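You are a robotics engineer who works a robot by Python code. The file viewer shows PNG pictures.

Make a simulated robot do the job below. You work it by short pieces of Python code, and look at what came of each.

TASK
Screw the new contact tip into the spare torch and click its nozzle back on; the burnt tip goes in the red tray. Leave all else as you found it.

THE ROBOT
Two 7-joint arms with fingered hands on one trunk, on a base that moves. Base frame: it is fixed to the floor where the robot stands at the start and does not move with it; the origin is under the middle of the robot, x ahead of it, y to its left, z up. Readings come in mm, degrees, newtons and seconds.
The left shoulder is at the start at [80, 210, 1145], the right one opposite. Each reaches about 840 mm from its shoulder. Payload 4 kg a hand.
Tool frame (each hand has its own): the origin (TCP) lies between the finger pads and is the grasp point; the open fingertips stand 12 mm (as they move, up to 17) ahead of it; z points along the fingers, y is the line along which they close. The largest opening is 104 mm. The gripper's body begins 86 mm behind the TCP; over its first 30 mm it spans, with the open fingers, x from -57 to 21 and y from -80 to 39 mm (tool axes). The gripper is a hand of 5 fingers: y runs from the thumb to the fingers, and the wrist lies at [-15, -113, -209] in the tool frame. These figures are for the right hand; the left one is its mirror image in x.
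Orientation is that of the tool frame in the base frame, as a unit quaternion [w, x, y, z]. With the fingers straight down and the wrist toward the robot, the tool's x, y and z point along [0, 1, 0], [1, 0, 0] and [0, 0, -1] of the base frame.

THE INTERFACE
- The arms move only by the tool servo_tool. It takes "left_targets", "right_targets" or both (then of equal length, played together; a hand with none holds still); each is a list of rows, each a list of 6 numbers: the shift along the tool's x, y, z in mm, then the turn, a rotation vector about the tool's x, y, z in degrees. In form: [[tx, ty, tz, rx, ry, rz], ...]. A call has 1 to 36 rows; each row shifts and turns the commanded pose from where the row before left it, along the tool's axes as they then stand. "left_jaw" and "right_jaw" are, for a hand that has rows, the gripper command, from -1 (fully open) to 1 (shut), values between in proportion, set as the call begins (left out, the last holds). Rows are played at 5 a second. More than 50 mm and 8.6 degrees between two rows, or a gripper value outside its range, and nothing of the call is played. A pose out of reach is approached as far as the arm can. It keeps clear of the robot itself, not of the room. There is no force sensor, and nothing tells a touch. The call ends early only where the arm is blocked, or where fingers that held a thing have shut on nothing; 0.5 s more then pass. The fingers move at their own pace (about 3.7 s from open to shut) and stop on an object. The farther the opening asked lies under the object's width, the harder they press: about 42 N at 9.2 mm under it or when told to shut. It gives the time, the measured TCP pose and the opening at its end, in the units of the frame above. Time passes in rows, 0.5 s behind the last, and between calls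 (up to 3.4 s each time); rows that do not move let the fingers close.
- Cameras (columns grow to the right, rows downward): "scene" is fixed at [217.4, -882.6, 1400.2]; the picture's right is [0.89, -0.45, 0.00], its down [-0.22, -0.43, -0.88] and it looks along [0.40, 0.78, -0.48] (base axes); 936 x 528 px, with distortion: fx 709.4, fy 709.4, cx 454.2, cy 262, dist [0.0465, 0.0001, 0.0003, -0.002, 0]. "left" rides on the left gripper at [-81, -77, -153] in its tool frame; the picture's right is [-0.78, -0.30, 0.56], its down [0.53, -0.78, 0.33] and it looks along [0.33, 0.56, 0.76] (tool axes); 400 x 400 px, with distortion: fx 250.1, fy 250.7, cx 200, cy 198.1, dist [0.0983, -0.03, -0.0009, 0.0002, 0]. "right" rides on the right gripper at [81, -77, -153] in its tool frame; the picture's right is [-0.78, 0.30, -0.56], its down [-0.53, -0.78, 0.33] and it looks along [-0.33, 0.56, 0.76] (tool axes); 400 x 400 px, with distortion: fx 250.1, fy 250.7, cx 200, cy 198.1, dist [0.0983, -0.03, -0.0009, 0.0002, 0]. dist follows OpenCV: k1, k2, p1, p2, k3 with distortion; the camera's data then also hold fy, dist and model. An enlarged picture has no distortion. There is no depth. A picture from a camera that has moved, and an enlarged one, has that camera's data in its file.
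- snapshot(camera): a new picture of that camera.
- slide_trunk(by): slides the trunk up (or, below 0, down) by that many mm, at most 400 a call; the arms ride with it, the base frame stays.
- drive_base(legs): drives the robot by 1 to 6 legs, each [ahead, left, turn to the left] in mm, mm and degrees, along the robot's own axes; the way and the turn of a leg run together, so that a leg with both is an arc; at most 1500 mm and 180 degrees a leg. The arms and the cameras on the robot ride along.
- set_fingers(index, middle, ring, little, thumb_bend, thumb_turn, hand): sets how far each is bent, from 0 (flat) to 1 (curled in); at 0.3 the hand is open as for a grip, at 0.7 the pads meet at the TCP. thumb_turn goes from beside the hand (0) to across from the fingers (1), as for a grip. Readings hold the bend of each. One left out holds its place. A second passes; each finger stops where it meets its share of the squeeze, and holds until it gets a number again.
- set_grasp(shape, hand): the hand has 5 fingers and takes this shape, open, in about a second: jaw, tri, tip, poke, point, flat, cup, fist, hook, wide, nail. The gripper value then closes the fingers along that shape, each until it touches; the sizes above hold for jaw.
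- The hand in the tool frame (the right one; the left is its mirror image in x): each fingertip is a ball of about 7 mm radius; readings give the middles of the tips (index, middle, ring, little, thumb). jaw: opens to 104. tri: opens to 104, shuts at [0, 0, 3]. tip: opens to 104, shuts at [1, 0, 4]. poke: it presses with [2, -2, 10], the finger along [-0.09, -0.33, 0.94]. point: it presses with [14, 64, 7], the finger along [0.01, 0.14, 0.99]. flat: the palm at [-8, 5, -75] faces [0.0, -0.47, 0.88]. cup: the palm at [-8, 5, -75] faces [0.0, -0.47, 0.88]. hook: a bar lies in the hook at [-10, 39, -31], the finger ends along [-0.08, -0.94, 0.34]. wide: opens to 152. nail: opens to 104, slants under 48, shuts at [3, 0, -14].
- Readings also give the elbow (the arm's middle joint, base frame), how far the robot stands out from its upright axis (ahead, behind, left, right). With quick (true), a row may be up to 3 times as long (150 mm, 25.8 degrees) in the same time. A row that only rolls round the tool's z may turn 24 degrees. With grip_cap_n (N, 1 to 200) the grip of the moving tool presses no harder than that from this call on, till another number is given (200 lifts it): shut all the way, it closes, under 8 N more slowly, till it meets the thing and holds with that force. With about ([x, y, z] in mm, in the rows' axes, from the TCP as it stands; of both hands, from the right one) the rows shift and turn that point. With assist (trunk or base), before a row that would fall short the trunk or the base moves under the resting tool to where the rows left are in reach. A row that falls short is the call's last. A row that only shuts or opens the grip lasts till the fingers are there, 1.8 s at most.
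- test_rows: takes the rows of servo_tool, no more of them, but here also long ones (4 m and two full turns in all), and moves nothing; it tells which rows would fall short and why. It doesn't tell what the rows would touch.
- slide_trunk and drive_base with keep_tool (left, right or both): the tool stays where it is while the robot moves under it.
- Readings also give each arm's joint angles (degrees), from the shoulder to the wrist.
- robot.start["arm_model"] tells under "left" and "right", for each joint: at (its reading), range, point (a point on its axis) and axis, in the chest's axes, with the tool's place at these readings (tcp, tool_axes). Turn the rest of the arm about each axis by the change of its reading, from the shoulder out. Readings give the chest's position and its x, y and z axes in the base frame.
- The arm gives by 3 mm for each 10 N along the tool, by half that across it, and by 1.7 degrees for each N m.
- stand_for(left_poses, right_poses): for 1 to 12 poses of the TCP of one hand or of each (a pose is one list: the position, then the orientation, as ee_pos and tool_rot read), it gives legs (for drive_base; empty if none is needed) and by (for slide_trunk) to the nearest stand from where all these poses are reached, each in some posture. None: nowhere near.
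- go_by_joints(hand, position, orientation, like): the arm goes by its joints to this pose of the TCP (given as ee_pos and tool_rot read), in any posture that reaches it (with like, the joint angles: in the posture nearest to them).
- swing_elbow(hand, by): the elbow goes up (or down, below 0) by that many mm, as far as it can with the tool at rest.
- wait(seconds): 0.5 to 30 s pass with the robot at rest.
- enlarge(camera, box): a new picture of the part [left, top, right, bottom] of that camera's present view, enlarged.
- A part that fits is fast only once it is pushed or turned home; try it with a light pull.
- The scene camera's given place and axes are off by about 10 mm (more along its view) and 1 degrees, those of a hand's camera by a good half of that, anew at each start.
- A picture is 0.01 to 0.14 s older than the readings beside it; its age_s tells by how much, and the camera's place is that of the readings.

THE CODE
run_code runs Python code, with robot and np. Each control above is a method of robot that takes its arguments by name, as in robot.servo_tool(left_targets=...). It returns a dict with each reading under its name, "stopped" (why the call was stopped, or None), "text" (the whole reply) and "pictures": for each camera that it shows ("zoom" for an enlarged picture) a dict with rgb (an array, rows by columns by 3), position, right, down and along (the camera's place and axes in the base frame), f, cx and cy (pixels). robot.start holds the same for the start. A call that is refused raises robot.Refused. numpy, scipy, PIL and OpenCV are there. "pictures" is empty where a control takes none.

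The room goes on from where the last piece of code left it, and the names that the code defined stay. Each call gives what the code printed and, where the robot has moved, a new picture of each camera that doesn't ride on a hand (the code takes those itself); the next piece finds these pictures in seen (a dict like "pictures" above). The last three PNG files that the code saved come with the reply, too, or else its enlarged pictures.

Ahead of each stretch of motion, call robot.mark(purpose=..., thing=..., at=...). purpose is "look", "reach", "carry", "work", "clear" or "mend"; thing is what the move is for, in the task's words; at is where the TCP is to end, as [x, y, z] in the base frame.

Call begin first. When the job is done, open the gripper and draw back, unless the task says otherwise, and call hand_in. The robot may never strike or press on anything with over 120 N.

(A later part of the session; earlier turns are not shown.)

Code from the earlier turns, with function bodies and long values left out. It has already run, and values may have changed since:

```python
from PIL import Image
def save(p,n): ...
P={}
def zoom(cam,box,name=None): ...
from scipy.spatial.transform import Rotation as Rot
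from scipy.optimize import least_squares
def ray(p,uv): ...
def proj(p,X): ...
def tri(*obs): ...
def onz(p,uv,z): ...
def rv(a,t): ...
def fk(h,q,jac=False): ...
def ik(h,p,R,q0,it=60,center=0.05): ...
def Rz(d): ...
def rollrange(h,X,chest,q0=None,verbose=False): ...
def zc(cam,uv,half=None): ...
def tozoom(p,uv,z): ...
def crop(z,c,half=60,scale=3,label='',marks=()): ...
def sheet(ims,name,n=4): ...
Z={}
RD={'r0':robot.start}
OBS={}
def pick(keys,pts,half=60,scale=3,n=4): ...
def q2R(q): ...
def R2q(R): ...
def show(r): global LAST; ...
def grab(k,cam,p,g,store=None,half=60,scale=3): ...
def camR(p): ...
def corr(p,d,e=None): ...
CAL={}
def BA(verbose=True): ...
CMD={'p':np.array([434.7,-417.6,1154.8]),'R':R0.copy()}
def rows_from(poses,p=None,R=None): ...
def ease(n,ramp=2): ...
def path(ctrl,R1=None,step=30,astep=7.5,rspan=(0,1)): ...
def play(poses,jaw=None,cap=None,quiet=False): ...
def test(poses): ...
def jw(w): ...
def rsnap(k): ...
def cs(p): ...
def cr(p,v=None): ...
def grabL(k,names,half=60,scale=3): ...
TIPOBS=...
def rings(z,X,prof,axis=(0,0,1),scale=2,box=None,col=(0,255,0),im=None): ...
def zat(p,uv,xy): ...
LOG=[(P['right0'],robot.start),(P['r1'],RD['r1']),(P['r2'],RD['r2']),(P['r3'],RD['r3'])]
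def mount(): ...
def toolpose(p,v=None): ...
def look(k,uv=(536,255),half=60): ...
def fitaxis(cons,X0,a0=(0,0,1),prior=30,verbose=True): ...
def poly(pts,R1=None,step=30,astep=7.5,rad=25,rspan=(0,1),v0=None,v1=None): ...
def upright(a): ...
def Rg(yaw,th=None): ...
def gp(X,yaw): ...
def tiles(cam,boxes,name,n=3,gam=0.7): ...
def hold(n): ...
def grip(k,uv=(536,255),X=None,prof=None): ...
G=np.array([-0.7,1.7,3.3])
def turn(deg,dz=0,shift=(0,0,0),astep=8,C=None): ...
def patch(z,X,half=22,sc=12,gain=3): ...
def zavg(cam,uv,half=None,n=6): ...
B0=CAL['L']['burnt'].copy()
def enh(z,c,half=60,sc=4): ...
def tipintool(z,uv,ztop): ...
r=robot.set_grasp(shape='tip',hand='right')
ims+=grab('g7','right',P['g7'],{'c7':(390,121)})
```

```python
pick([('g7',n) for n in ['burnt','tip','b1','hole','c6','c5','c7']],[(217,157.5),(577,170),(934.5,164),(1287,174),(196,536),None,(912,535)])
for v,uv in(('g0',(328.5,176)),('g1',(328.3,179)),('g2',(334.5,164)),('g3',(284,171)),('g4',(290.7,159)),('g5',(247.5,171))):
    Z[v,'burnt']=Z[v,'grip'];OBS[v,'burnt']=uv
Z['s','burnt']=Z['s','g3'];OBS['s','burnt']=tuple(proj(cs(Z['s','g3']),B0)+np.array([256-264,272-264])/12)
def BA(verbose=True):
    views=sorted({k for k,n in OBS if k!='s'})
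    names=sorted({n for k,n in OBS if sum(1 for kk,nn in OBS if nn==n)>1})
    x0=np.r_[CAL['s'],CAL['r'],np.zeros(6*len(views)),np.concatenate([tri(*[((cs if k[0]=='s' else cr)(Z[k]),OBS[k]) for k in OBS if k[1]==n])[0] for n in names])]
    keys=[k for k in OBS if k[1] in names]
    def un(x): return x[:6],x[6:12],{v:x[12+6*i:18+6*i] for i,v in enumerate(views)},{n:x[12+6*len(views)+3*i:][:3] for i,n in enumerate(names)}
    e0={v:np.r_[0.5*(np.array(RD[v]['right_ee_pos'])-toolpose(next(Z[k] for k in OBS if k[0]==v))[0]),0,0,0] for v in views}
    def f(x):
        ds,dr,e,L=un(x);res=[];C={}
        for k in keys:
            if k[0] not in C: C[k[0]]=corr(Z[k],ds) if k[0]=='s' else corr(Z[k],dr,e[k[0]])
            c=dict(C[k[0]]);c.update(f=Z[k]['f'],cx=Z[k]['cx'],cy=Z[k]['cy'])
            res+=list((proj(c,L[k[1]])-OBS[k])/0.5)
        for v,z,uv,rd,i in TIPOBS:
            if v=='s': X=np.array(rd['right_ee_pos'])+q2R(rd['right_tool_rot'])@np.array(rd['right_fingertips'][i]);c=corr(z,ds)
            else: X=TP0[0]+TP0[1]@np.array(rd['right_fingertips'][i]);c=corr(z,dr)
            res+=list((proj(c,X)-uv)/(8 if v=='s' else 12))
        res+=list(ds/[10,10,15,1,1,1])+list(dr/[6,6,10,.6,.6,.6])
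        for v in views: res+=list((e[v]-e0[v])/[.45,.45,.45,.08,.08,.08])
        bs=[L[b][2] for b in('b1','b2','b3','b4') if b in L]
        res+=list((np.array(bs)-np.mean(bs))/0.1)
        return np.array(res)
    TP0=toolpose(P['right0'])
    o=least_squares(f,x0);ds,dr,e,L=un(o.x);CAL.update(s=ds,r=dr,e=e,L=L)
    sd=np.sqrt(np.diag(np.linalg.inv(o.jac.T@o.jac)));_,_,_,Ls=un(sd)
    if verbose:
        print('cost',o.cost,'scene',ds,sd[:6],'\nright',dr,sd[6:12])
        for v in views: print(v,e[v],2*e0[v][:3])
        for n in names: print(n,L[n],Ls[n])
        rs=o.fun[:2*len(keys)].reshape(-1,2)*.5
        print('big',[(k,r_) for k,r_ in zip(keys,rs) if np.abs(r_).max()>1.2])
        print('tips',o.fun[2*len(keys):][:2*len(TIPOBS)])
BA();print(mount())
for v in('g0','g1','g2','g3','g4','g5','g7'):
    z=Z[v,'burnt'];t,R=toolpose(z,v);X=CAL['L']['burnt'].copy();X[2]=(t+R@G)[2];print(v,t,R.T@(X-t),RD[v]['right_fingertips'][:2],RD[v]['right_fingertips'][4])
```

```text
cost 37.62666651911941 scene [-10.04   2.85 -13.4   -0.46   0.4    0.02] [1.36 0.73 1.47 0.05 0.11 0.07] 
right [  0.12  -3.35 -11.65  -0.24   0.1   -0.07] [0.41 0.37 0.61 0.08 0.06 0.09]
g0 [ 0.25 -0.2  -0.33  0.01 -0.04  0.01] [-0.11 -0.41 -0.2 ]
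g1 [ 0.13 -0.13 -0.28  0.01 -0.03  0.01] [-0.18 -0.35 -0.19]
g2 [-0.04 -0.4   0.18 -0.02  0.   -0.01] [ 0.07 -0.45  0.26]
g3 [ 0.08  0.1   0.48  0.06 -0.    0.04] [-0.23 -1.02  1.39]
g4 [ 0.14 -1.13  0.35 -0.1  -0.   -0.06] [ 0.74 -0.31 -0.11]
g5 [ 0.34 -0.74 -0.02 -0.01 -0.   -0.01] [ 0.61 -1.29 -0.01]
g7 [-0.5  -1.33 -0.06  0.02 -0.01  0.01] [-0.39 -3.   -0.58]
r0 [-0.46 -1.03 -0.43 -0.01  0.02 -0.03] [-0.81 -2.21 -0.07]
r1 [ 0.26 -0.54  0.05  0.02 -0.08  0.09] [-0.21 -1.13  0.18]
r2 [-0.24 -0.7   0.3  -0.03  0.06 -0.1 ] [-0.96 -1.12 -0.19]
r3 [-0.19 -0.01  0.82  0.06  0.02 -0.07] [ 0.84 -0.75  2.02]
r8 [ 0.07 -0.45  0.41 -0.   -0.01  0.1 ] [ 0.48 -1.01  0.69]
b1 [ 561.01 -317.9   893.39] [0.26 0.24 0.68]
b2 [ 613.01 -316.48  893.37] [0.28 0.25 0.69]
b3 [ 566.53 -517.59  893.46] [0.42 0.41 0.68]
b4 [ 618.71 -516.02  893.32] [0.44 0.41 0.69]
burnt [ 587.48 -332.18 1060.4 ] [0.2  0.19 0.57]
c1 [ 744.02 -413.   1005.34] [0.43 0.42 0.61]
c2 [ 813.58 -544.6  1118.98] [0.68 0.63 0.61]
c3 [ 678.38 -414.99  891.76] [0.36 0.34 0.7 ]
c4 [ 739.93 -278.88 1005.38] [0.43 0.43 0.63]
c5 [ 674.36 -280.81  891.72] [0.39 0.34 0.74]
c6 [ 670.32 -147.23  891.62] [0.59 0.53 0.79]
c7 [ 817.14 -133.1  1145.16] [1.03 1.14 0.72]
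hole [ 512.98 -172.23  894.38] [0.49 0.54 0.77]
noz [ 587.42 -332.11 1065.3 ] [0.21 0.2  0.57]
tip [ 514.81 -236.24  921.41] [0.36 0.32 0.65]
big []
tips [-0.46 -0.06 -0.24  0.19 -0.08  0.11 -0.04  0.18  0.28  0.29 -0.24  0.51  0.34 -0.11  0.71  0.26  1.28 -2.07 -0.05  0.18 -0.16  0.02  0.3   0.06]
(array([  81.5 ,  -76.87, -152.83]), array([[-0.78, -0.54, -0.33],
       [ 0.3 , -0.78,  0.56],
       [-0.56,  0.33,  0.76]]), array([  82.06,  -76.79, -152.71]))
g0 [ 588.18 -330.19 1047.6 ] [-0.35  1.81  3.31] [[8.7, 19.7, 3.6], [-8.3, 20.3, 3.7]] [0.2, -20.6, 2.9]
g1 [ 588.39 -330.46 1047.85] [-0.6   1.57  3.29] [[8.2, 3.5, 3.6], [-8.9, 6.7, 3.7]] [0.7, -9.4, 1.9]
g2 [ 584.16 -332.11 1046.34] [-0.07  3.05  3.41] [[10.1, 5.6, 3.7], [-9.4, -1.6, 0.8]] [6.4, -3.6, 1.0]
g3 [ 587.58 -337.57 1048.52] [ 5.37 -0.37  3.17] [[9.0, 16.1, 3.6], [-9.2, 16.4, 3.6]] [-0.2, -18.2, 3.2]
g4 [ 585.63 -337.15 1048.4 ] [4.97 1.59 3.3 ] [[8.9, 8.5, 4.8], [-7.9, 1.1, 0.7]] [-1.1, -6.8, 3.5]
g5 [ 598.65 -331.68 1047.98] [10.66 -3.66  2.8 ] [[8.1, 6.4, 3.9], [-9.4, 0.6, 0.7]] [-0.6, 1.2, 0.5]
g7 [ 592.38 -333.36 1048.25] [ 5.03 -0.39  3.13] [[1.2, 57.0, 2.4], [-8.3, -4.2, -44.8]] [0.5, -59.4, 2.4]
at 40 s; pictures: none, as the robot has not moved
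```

```python
AX=np.array([587.45,-332.15]);B0=CAL['L']['burnt'].copy();G=np.array([0.8,0.2,3.0])
t,R=toolpose(Z['g7','burnt'],'g7');CMD['p']=0.6*t+0.4*CMD['p']
def yawof(R): return np.degrees(np.arctan2(R[1,1],R[0,1]))
def sweep(yaw,X,astep=8.3,C=None):
    "roll to this yaw while the grip point G runs straight to X"
    X0=CMD['p']+CMD['R']@G;deg=yaw-yawof(CMD['R'])
    for n in range(1,37):
        u=ease(n,1)
        if np.diff(np.r_[0,u]).max()*abs(deg)<=astep:break
    return [(X0+a*(np.array(X)-X0)-Rz(a*deg)@CMD['R']@G,Rz(a*deg)@CMD['R']) for a in u]
def best(z):
    t,R=toolpose(z);return t,R,0.5*(t+LAST['right_ee_pos'])
def grip(k,uv=(536,255),prof=[(0,3),(-27,6.5),(-35,10)]):
    p=robot.snapshot(camera='right')['pictures']['right'];P[k]=p;RD[k]=LAST;LOG.append((p,LAST))
    z=zavg('right',(190,243),33,2);Z[k,'grip']=z;zs=zavg('scene',uv,None,3);Z['s',k]=zs
    t,R,tb=best(z);print(' G at',tb+R@G,'cmd G',CMD['p']+CMD['R']@G,'rot',np.degrees(Rot.from_matrix(R@CMD['R'].T).as_rotvec()),'chest',LAST['chest axes'][2])
    X=t+R@G;X[2]=B0[2]+t[2]-tb[2]
    a=rings(cr(z),X,prof,im=crop(z,(200,200),200,2));b=crop(zs,(468,263),200,2)
    Image.fromarray((255*(np.hstack([a,b])/255.)**.75).astype(np.uint8)).save(k+'.png');return tb,R
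r=play(sweep(-34,[*AX,1044.5]),jaw=jw(20))
grip('g8');
```

```text
t 43.3 stopped None pos [585.7, -332.2, 1049.0] yaw -33.8 z [0.074, -0.053, -0.996] w 19.6
 tips [[1.4, 16.4, 3.9], [-9.0, -2.6, -47.3], [-25.1, -7.0, -56.7], [-37.1, -8.9, -63.2], [0.5, -17.7, 3.0]] bend [0.62, 0.93, 0.95, 0.96, 0.62, 1.0]
 q [53.6, 95.5, -101.0, 91.6, 52.3, -69.0, 83.3] elbow [240.0, -463.6, 1309.4] chest [4.3, -1.4, 1274.9]
 cmd [ 586.62 -332.56 1047.47] err [-0.92  0.36  1.53] rot err [-0.28 -0.08  0.15]
 G at [ 586.18 -331.23 1046.39] cmd G [ 587.45 -332.15 1044.5 ] rot [-0.18 -0.06  0.13] chest [0.003, -0.0013, 1.0]
at 43 s; pictures: scene, g8.png
```

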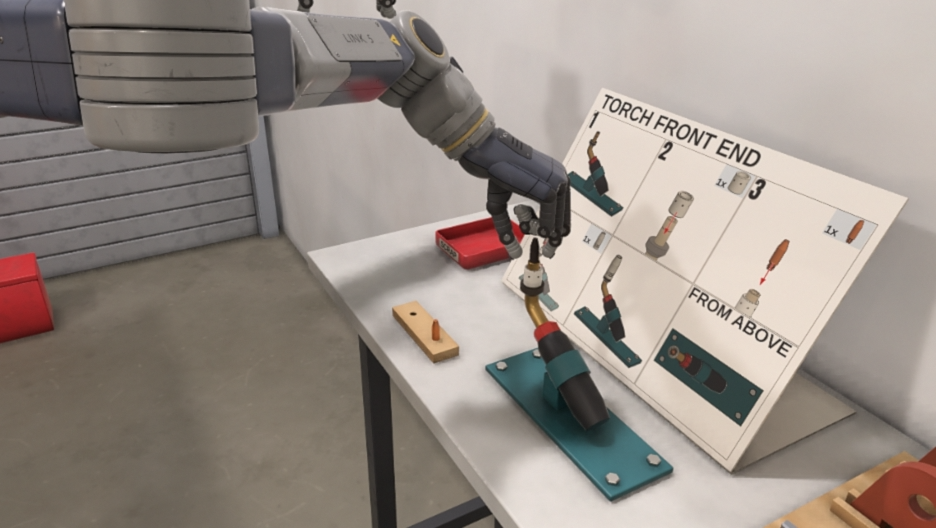

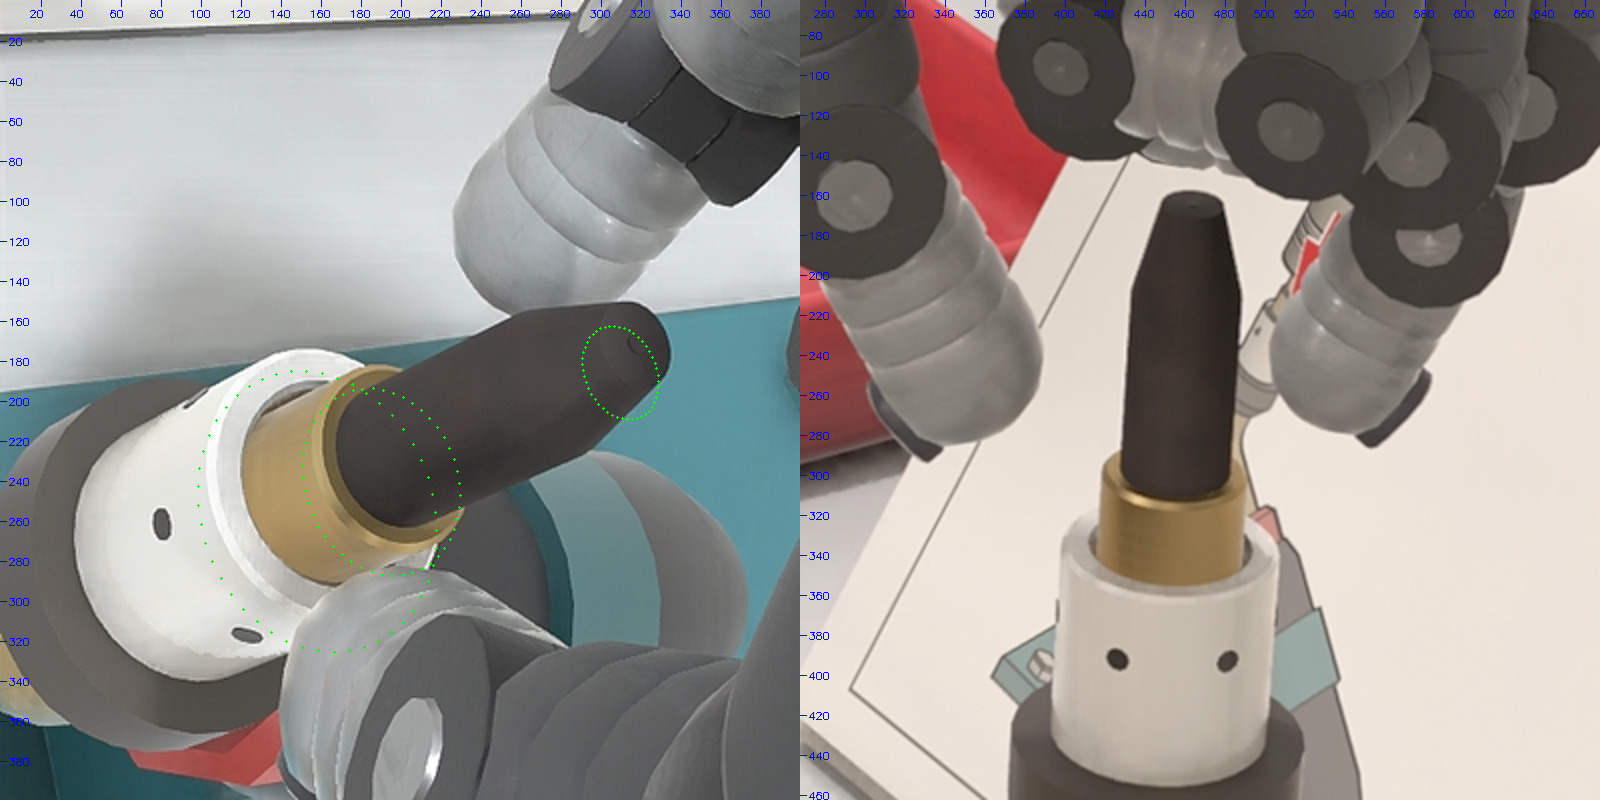

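```python
G=np.array([0.9,-0.2,3.0])
def rel(k,uv,ztop=None):
    "offset (base frame, horizontal) from G to the tip whose top is at uv in the 2x picture"
    z=Z[k,'grip'];t,R=toolpose(z);tb=0.5*(t+RD[k]['right_ee_pos'])
    X=onz(cr(z),((uv[0]+.5)/2-.5,(uv[1]+.5)/2-.5),(B0[2] if ztop is None else ztop)+t[2]-tb[2]);d=X-(t+R@G);d[2]=0
    print(' tip - G: base',d,'tool',R.T@d);return d
d=rel('g8',(636,345))
CMD['p']=np.array([*AX,1046.2])-d-CMD['R']@G
p1=np.array([*AX,1044.5])-CMD['R']@G
r=play([(p1,CMD['R'])]*5,jaw=jw(4),cap=25)
grip('g9');
```

```text
tip - G: base [ 1.9 -2.1  0. ] tool [-0.69  2.74  0.25]
t 44.8 stopped None pos [587.0, -335.0, 1046.2] yaw -33.7 z [0.071, -0.053, -0.996] w 6.4
 tips [[2.4, 8.0, 4.1], [-9.4, -2.5, -54.1], [-25.3, -7.6, -62.3], [-35.8, -8.2, -66.4], [0.7, -9.7, 1.8]] bend [0.69, 0.97, 0.99, 1.0, 0.67, 1.0]
 q [53.6, 95.2, -101.2, 91.0, 52.2, -68.6, 82.9] elbow [241.4, -462.5, 1306.8] chest [4.2, -1.7, 1274.9]
 cmd [ 586.9  -332.86 1047.51] err [ 0.1  -2.14 -1.31] rot err [-0.24  0.08  0.25]
 G at [ 587.04 -334.2  1042.84] cmd G [ 587.45 -332.15 1044.5 ] rot [-0.12  0.01  0.14] chest [0.0029, -0.0016, 1.0]
at 45 s; pictures: scene, g9.png
```

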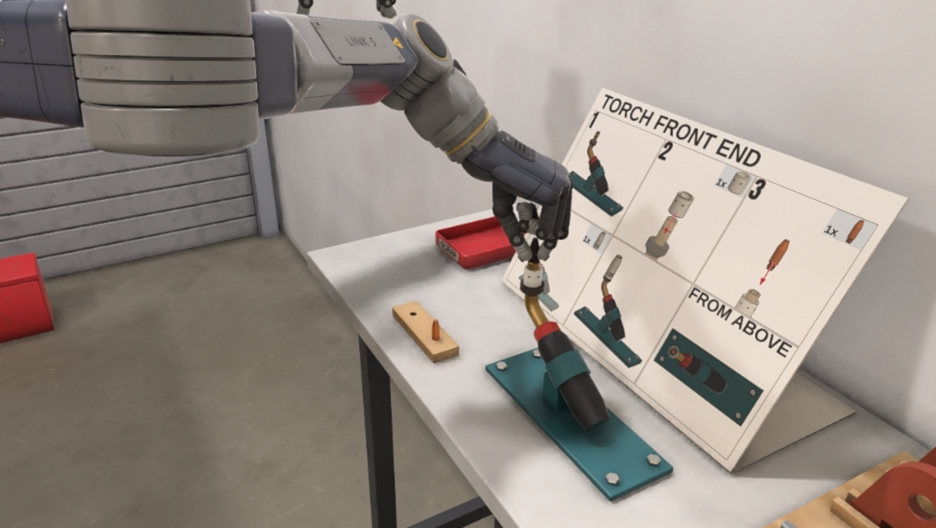

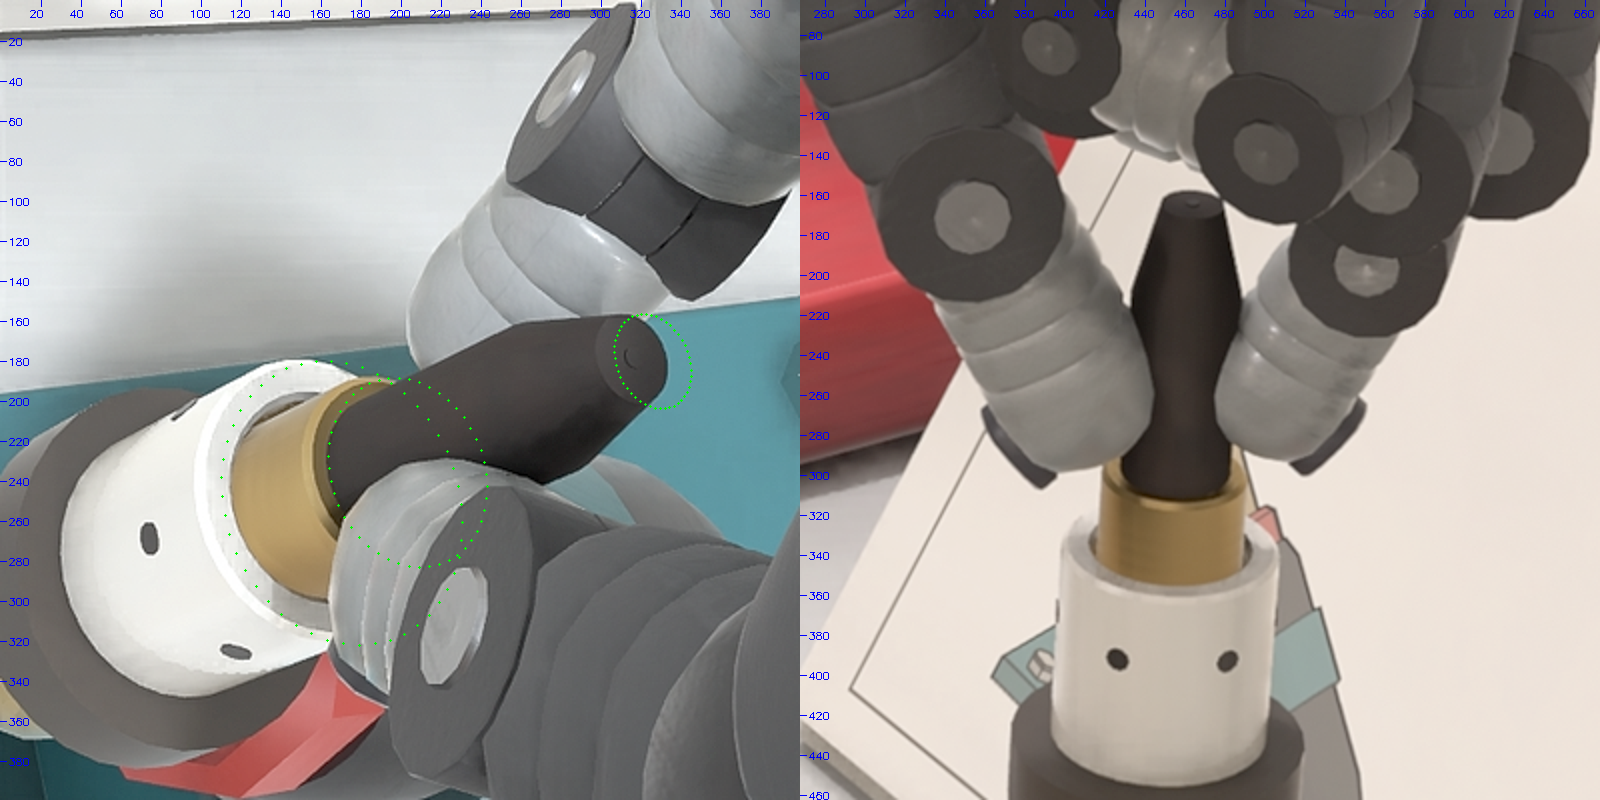

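```python
rel('g9',(632,359))
ps=turn(40,0.5)
robot.mark(purpose='work',thing='burnt tip',at=ps[-1][0].tolist())
r=play(ps)
grip('g10');
sheet([patch(Z['s',k],B0) for k in('g8','g9','g10')],'a.png',3)
```

```text
tip - G: base [0.24 1.63 0.  ] tool [ 1.49 -0.7  -0.06]
t 46.7 stopped None pos [585.5, -327.7, 1045.8] yaw 6.2 z [0.085, 0.017, -0.996] w 6.4
 tips [[2.0, 4.6, 2.8], [-9.1, -1.7, -58.2], [-25.3, -4.9, -65.8], [-36.4, -6.2, -71.0], [-0.2, -9.2, 1.2]] bend [0.71, 1.0, 1.0, 1.0, 0.68, 1.0]
 q [64.8, 93.6, -99.8, 87.8, 77.8, -40.5, 24.8] elbow [188.9, -490.2, 1298.2] chest [2.8, -0.1, 1275.0]
 cmd [ 587.48 -333.05 1048.01] err [-1.98  5.35 -2.21] rot err [0.45 0.07 0.27]
 G at [ 585.7  -326.26 1042.82] cmd G [ 587.45 -332.15 1045.  ] rot [0.38 0.08 0.25] chest [0.0025, -0.0003, 1.0]
at 47 s; pictures: scene, g10.png, a.png
```

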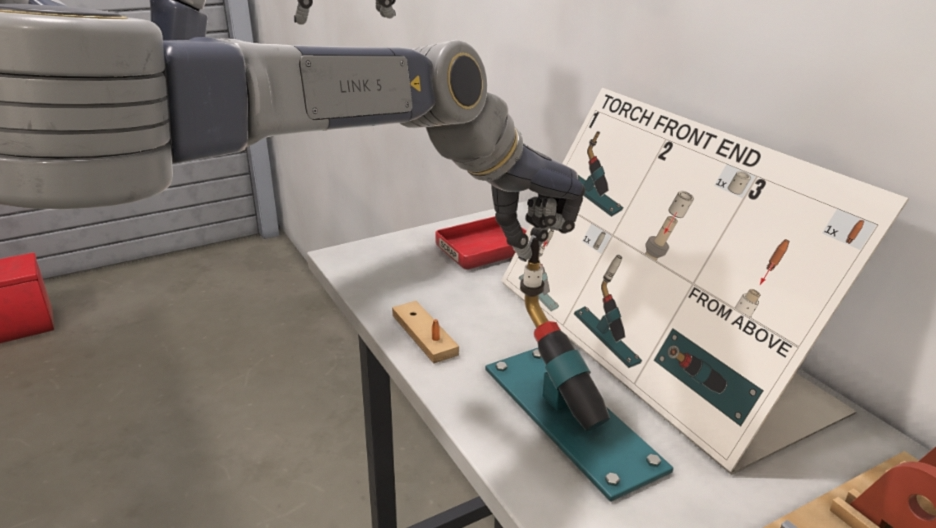

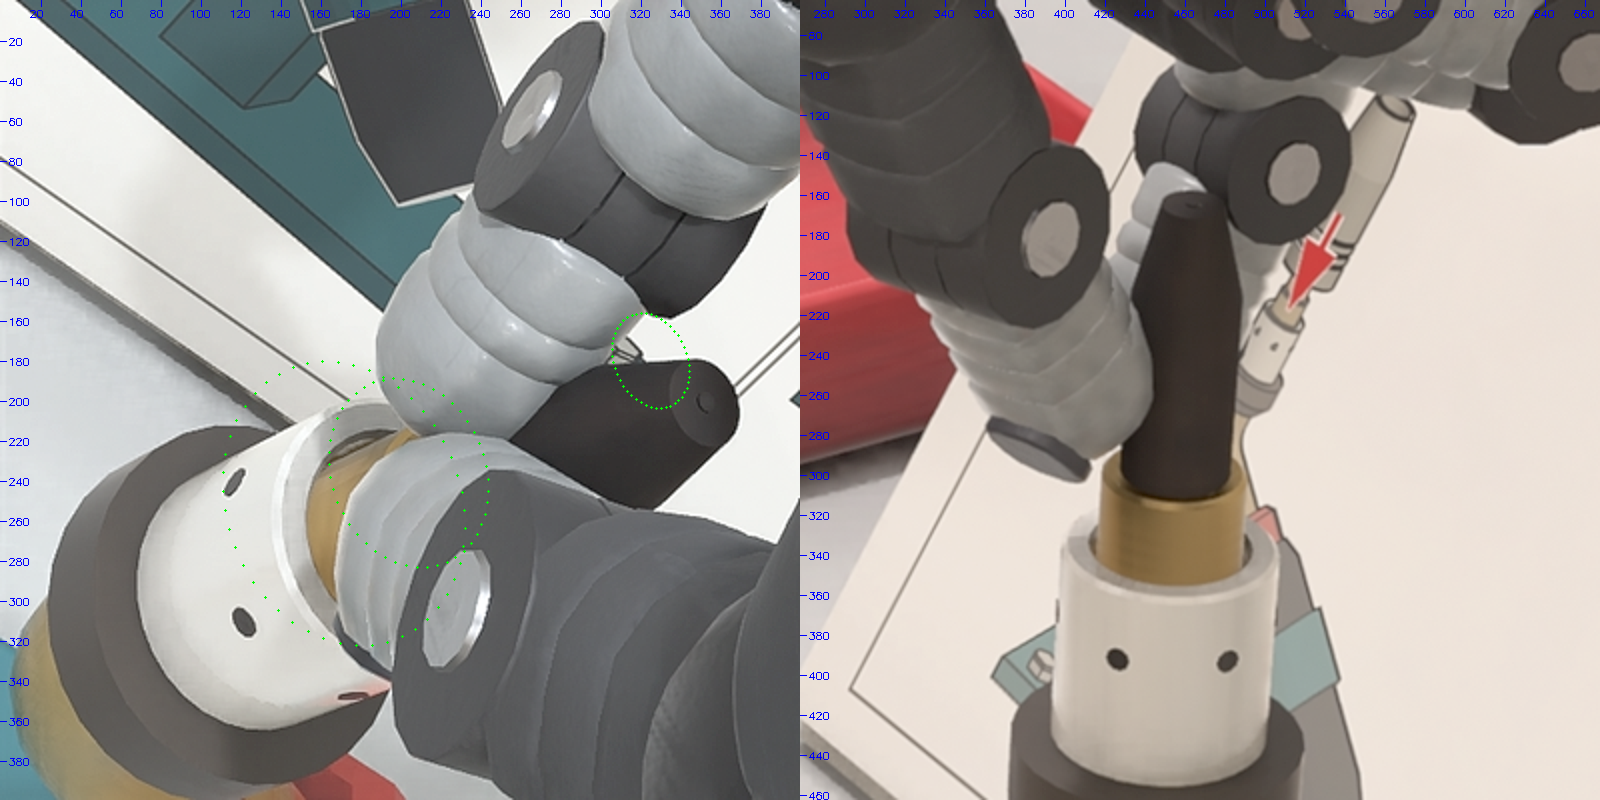

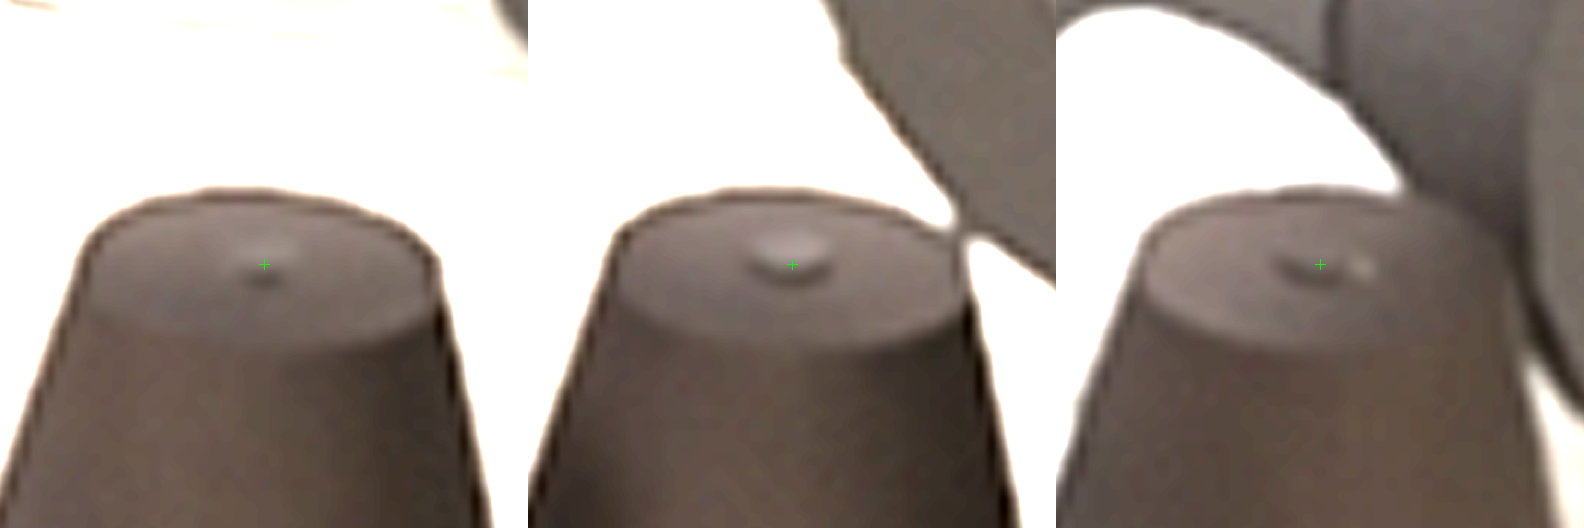

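```python
rel('g10',(705,403))
robot.mark(purpose='mend',thing='burnt tip',at=CMD['p'].tolist())
r=play(hold(1),jaw=jw(17))
grip('g11');
```

```text
tip - G: base [-0.06 -4.59  0.  ] tool [-4.56 -0.56 -0.08]
t 48.0 stopped None pos [587.9, -334.0, 1047.3] yaw 5.9 z [0.086, 0.009, -0.996] w 16.2
 tips [[2.7, 8.9, 3.1], [-9.1, -1.7, -58.2], [-25.3, -4.9, -65.8], [-36.4, -6.2, -71.0], [0.2, -14.5, 1.6]] bend [0.69, 1.0, 1.0, 1.0, 0.64, 1.0]
 q [64.9, 93.8, -99.7, 87.4, 77.8, -40.6, 24.5] elbow [190.1, -488.4, 1299.8] chest [2.5, -2.1, 1274.3]
 cmd [ 587.48 -333.05 1048.01] err [ 0.42 -0.95 -0.71] rot err [-0.02  0.05 -0.08]
 G at [ 588.36 -332.46 1044.45] cmd G [ 587.45 -332.15 1045.  ] rot [ 0.09 -0.   -0.13] chest [0.0028, -0.0015, 1.0]
at 48 s; pictures: scene, g11.png
```

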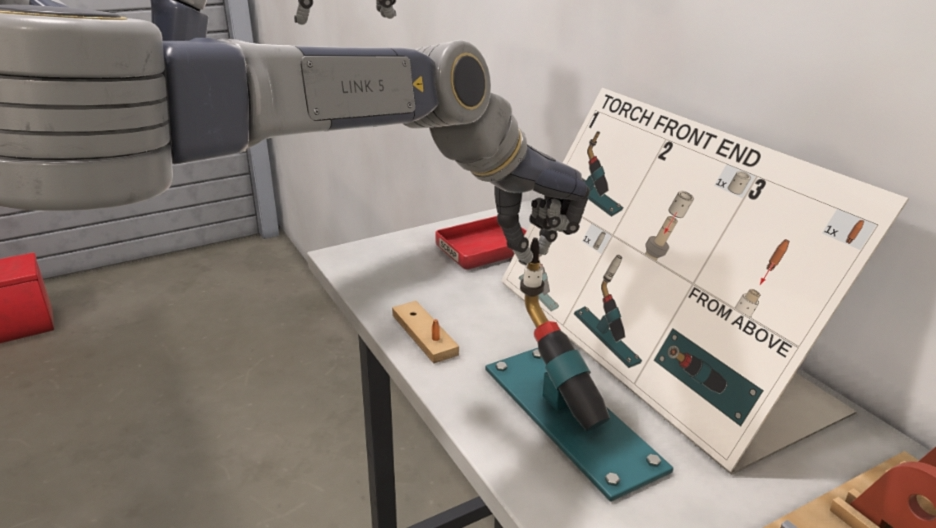

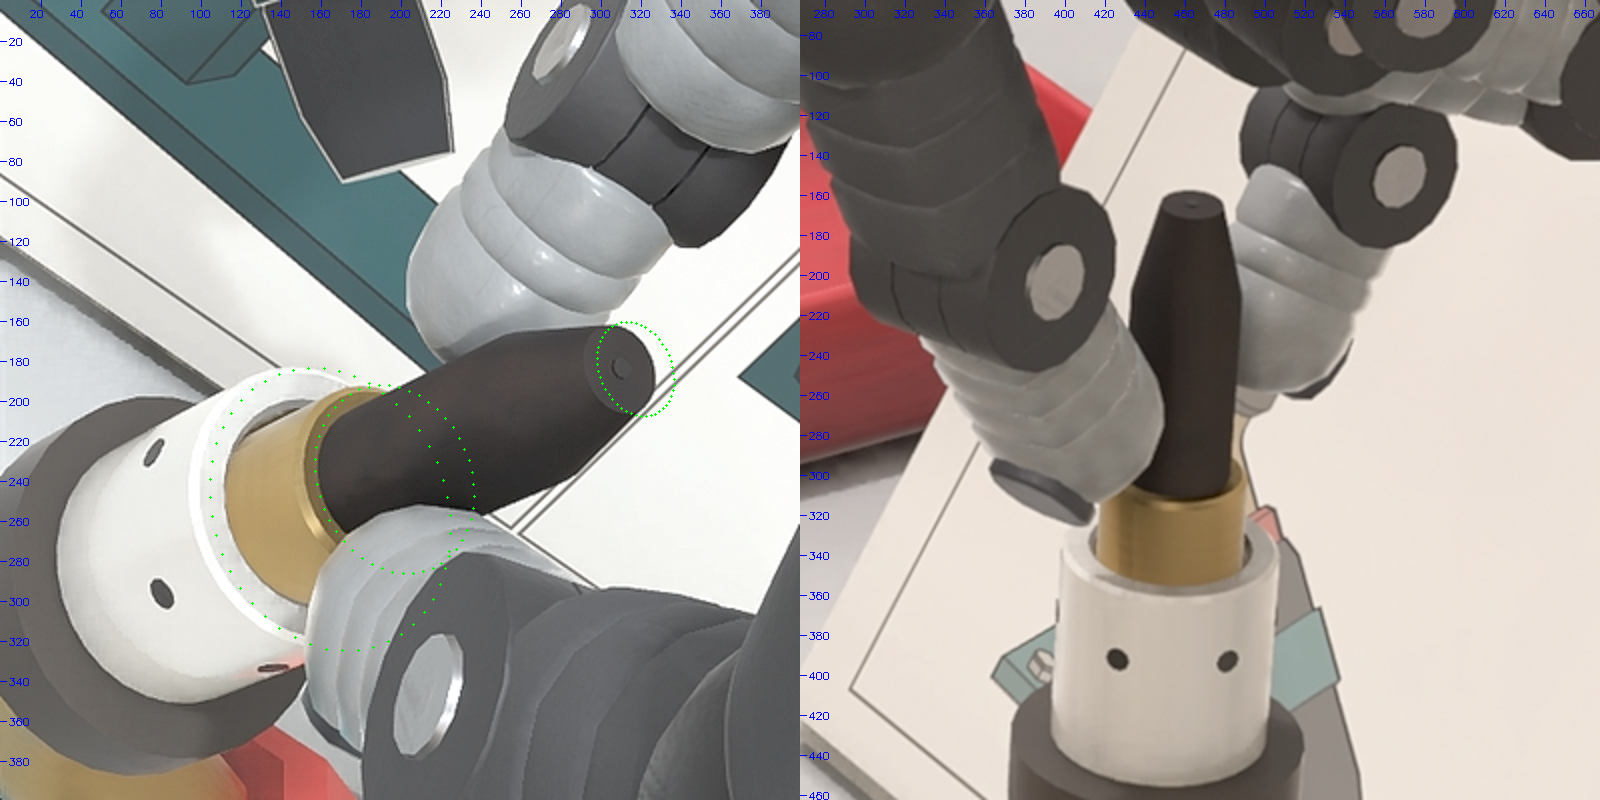

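```python
rel('g11',(621,368))
robot.mark(purpose='work',thing='burnt tip',at=(CMD['p']+[0,0,5]).tolist())
r=play(hold(1),jaw=1,cap=15)
grip('g12');
r=play([(CMD['p']+[0,0,2.5*i],CMD['R']) for i in(1,2)])
grip('g13');
r=robot.wait(seconds=1);show(r)
grip('g14');
```

```text
tip - G: base [-0.64  0.98  0.  ] tool [ 1.04 -0.54 -0.05]
t 49.3 stopped None pos [587.9, -335.1, 1045.7] yaw 5.9 z [0.086, 0.012, -0.996] w 12.8
 tips [[1.1, 8.7, 2.0], [-7.9, -4.0, -53.7], [-24.7, -6.9, -62.4], [-34.9, -6.7, -66.9], [0.2, -9.4, 1.4]] bend [0.7, 0.97, 0.99, 1.0, 0.67, 1.0]
 q [64.9, 93.7, -99.8, 87.4, 77.8, -40.7, 24.5] elbow [190.1, -489.4, 1299.1] chest [2.0, -2.4, 1274.3]
 cmd [ 587.48 -333.05 1048.01] err [ 0.42 -2.05 -2.31] rot err [ 0.14  0.06 -0.07]
 G at [ 587.35 -333.42 1043.52] cmd G [ 587.45 -332.15 1045.  ] rot [ 0.13  0.05 -0.14] chest [0.0024, -0.0018, 1.0]
t 50.2 stopped None pos [587.8, -333.3, 1047.7] yaw 5.9 z [0.083, 0.011, -0.996] w 12.6
 tips [[1.1, 8.7, 2.0], [-8.2, -3.1, -57.6], [-25.5, -4.4, -65.2], [-36.8, -4.8, -70.9], [0.2, -9.4, 1.4]] bend [0.7, 1.0, 1.0, 1.0, 0.67, 1.0]
 q [65.1, 93.9, -99.5, 87.7, 77.9, -41.0, 24.6] elbow [188.3, -491.4, 1298.6] chest [4.4, -2.1, 1274.7]
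 cmd [ 587.48 -333.05 1053.01] err [ 0.32 -0.25 -5.31] rot err [ 0.14  0.22 -0.07]
 G at [ 588.23 -332.73 1044.92] cmd G [ 587.45 -332.15 1050.  ] rot [ 0.15  0.14 -0.12] chest [0.0034, -0.0023, 1.0]
t 51.2 stopped None pos [587.9, -336.4, 1048.3] yaw 5.9 z [0.084, 0.01, -0.996] w 11.8
 tips [[2.3, 9.1, 2.4], [-8.2, -3.1, -57.6], [-25.1, -4.0, -66.2], [-36.8, -4.8, -70.9], [1.0, -9.4, 1.9]] bend [0.7, 1.0, 1.0, 1.0, 0.67, 1.0]
 q [65.2, 94.0, -99.4, 87.8, 77.9, -41.0, 24.6] elbow [186.3, -490.0, 1298.9] chest [4.4, -2.4, 1274.8]
 G at [ 588.25 -334.5  1045.55] cmd G [ 587.45 -332.15 1050.  ] rot [ 0.14  0.04 -0.12] chest [0.0035, -0.0026, 1.0]
at 51 s; pictures: scene, g12.png, g13.png, g14.png
```

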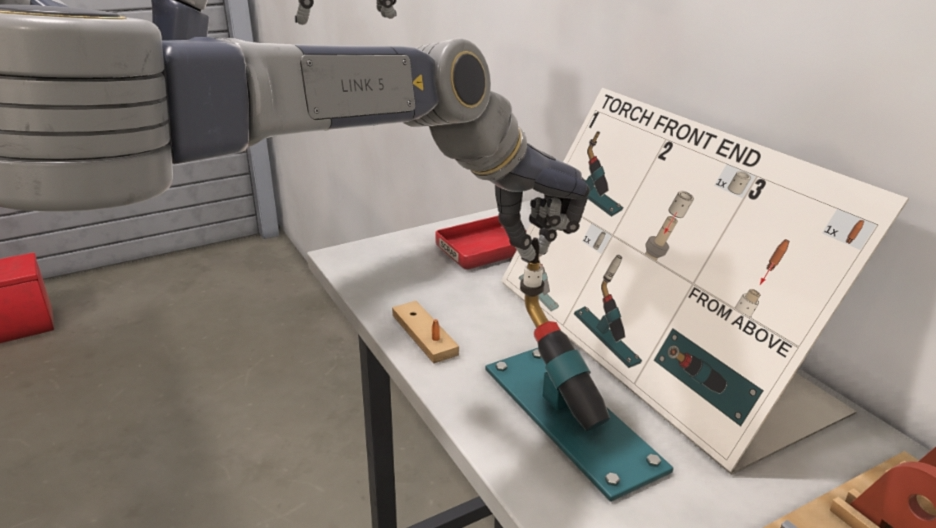

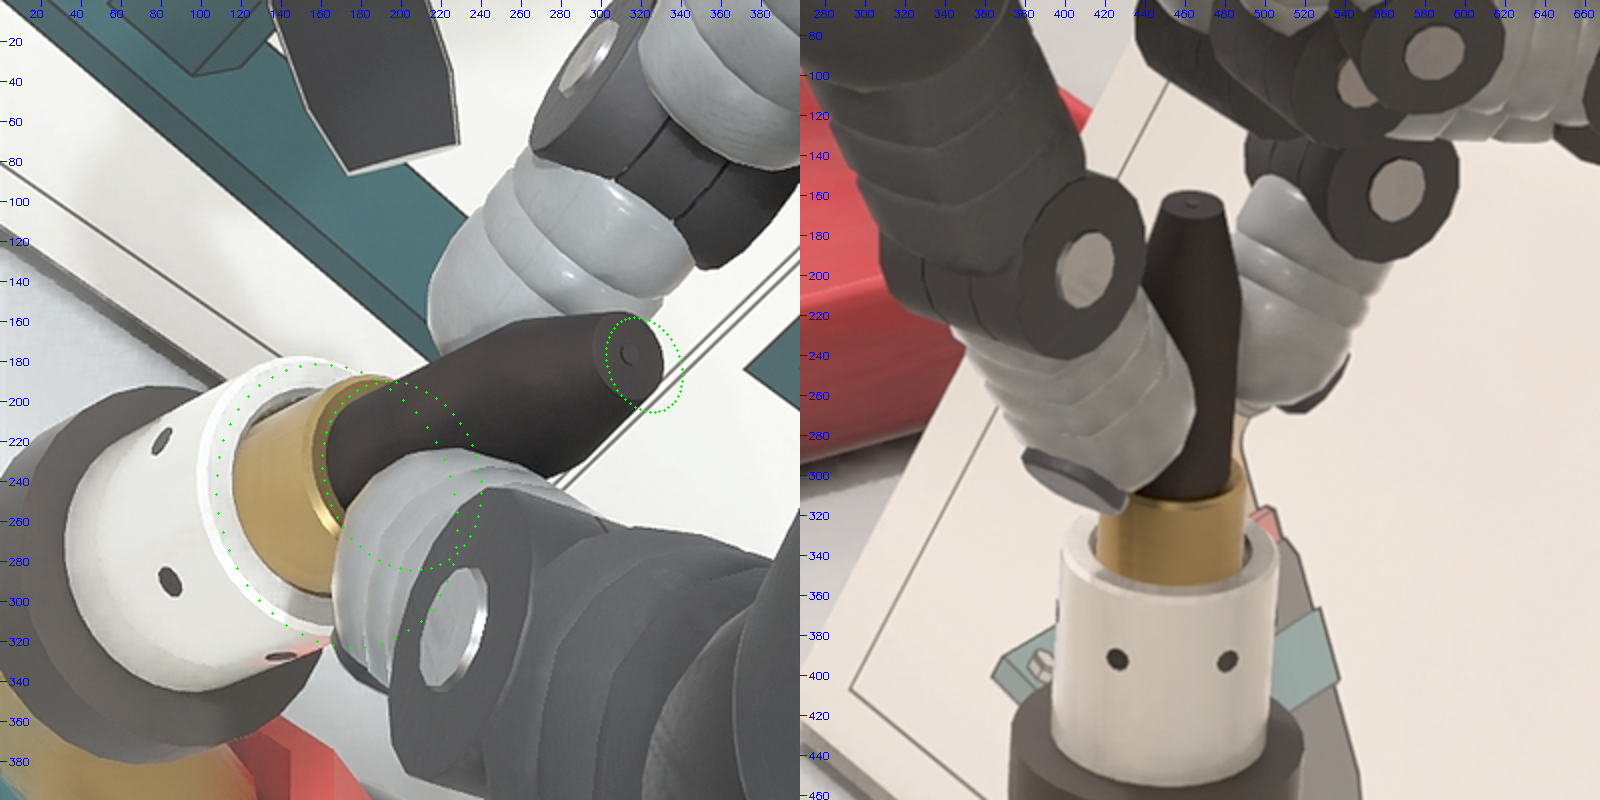

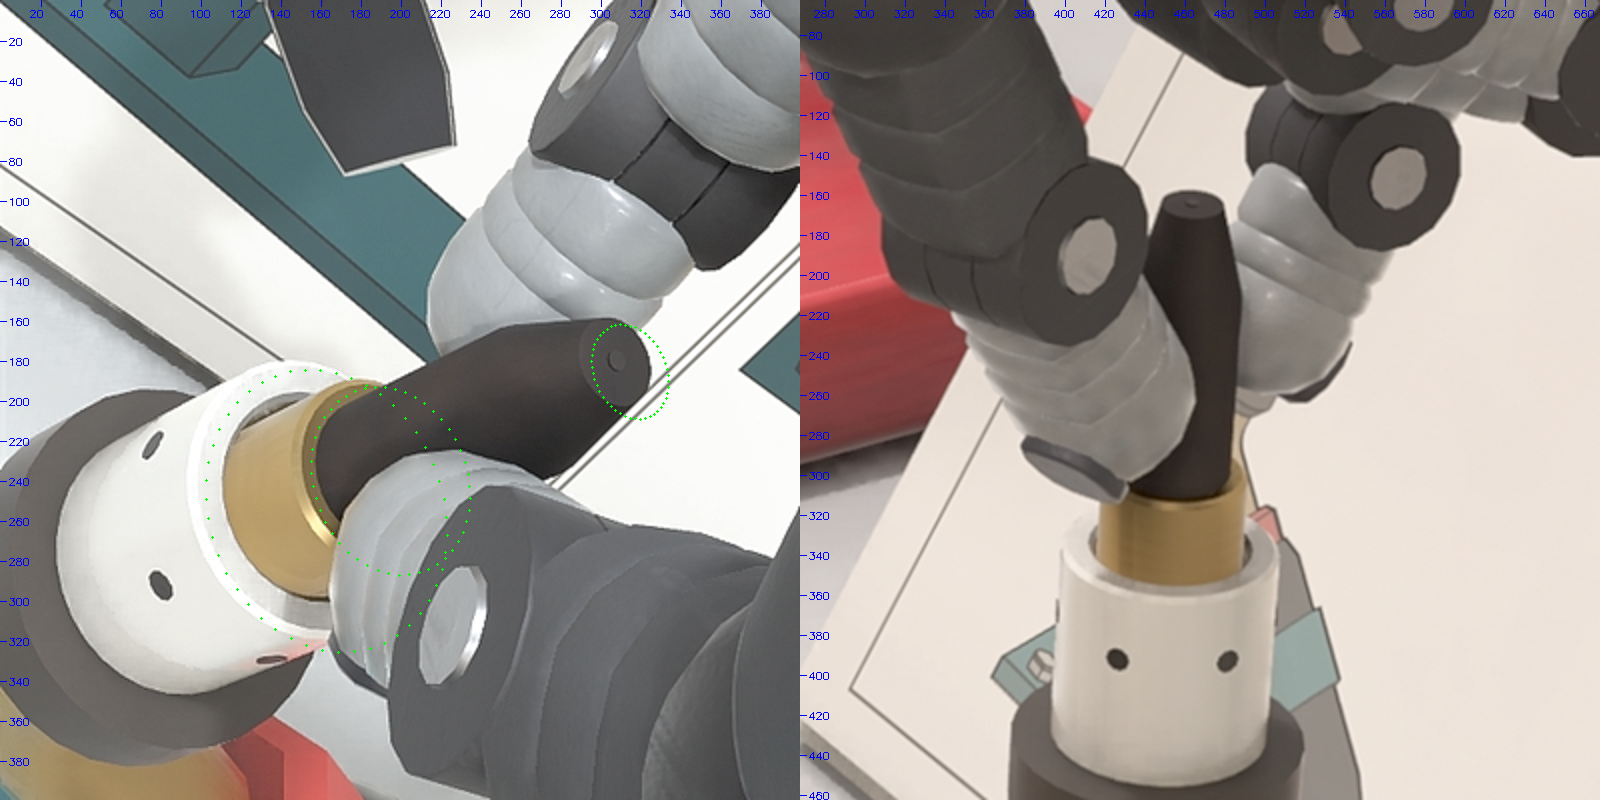

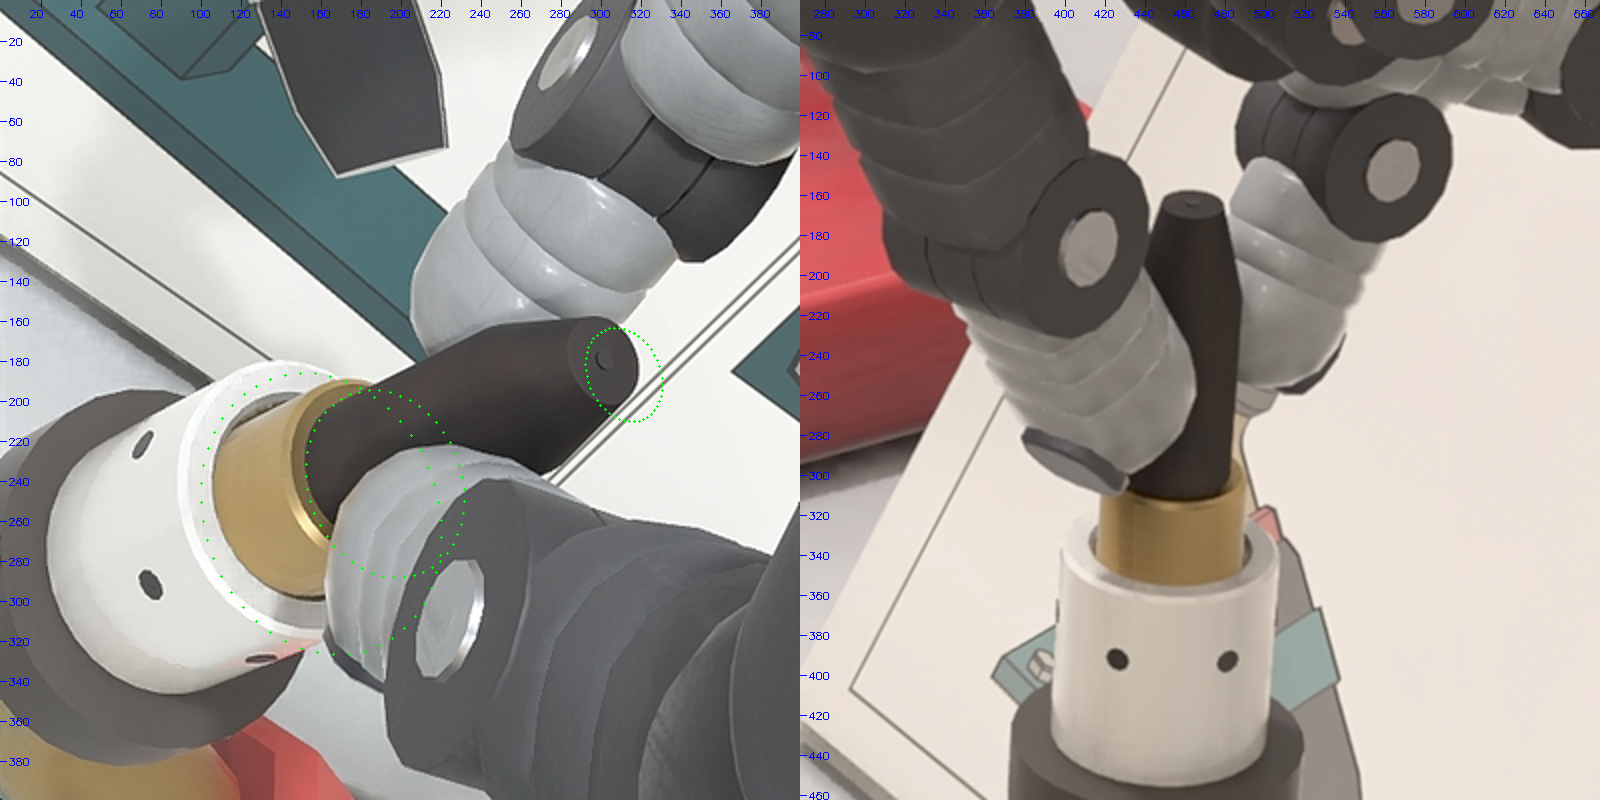

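```python
def play(poses,jaw=None,cap=None,quick=False):
    kw={'right_targets':rows_from(poses)}
    if jaw is not None:kw['right_jaw']=float(jaw)
    if cap is not None:kw['grip_cap_n']=cap
    if quick:kw['quick']=True
    r=robot.servo_tool(**kw);CMD['p'],CMD['R']=poses[-1]
    show(r)
    if r['stopped']:print(r['text'])
    return r
def twist(degs,pitch=1.25,p=None,R=None):
    p=CMD['p'] if p is None else p;R=CMD['R'] if R is None else R;C=np.array([*AX,0])
    return [(C+Rz(a)@(p-C)+[0,0,pitch*a/360],Rz(a)@R) for a in np.cumsum(degs)]
p1=CMD['p']+[0,0.6,-4]
r=play([(p1,CMD['R'])]*3,jaw=1,cap=40)
grip('g15');
r=play(twist([14,20,10]),quick=True)
grip('g16');
sheet([patch(Z['s',k],B0) for k in('g14','g15','g16')],'a.png',3)
```

```text
t 52.3 stopped None pos [591.3, -331.2, 1050.3] yaw 6.1 z [0.088, 0.012, -0.996] w 9.9
 tips [[5.9, -18.0, -11.2], [-9.1, -0.6, -58.4], [-24.9, -4.6, -65.5], [-36.8, -4.8, -70.9], [-4.7, 14.5, -8.5]] bend [0.8, 1.0, 1.0, 1.0, 0.81, 1.0]
 q [64.7, 94.9, -100.1, 87.4, 78.7, -40.2, 24.8] elbow [191.4, -487.8, 1303.3] chest [5.0, -0.6, 1274.1]
 G at [ 590.62 -330.47 1047.29] cmd G [ 587.45 -331.55 1046.  ] rot [ 0.24 -0.25 -0.01] chest [0.0037, -0.0005, 1.0]
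t 53.8 stopped None pos [589.9, -336.3, 1047.8] yaw 50.0 z [0.057, 0.069, -0.996] w 0.0
 tips [[6.1, -17.8, -6.0], [-9.3, -2.9, -49.6], [-25.6, -6.8, -59.0], [-36.3, -8.4, -65.4], [-7.2, 6.8, -4.1]] bend [0.78, 0.95, 0.98, 0.98, 0.76, 1.0]
 q [59.2, 79.8, -78.8, 63.0, 108.1, -67.4, -53.2] elbow [213.3, -473.0, 1220.7] chest [4.2, -2.5, 1275.4]
 G at [ 588.32 -334.98 1045.79] cmd G [ 587.03 -331.72 1046.15] rot [ 0.04 -0.19 -0.05] chest [0.0038, -0.0022, 1.0]
at 54 s; pictures: scene, g15.png, g16.png, a.png
```

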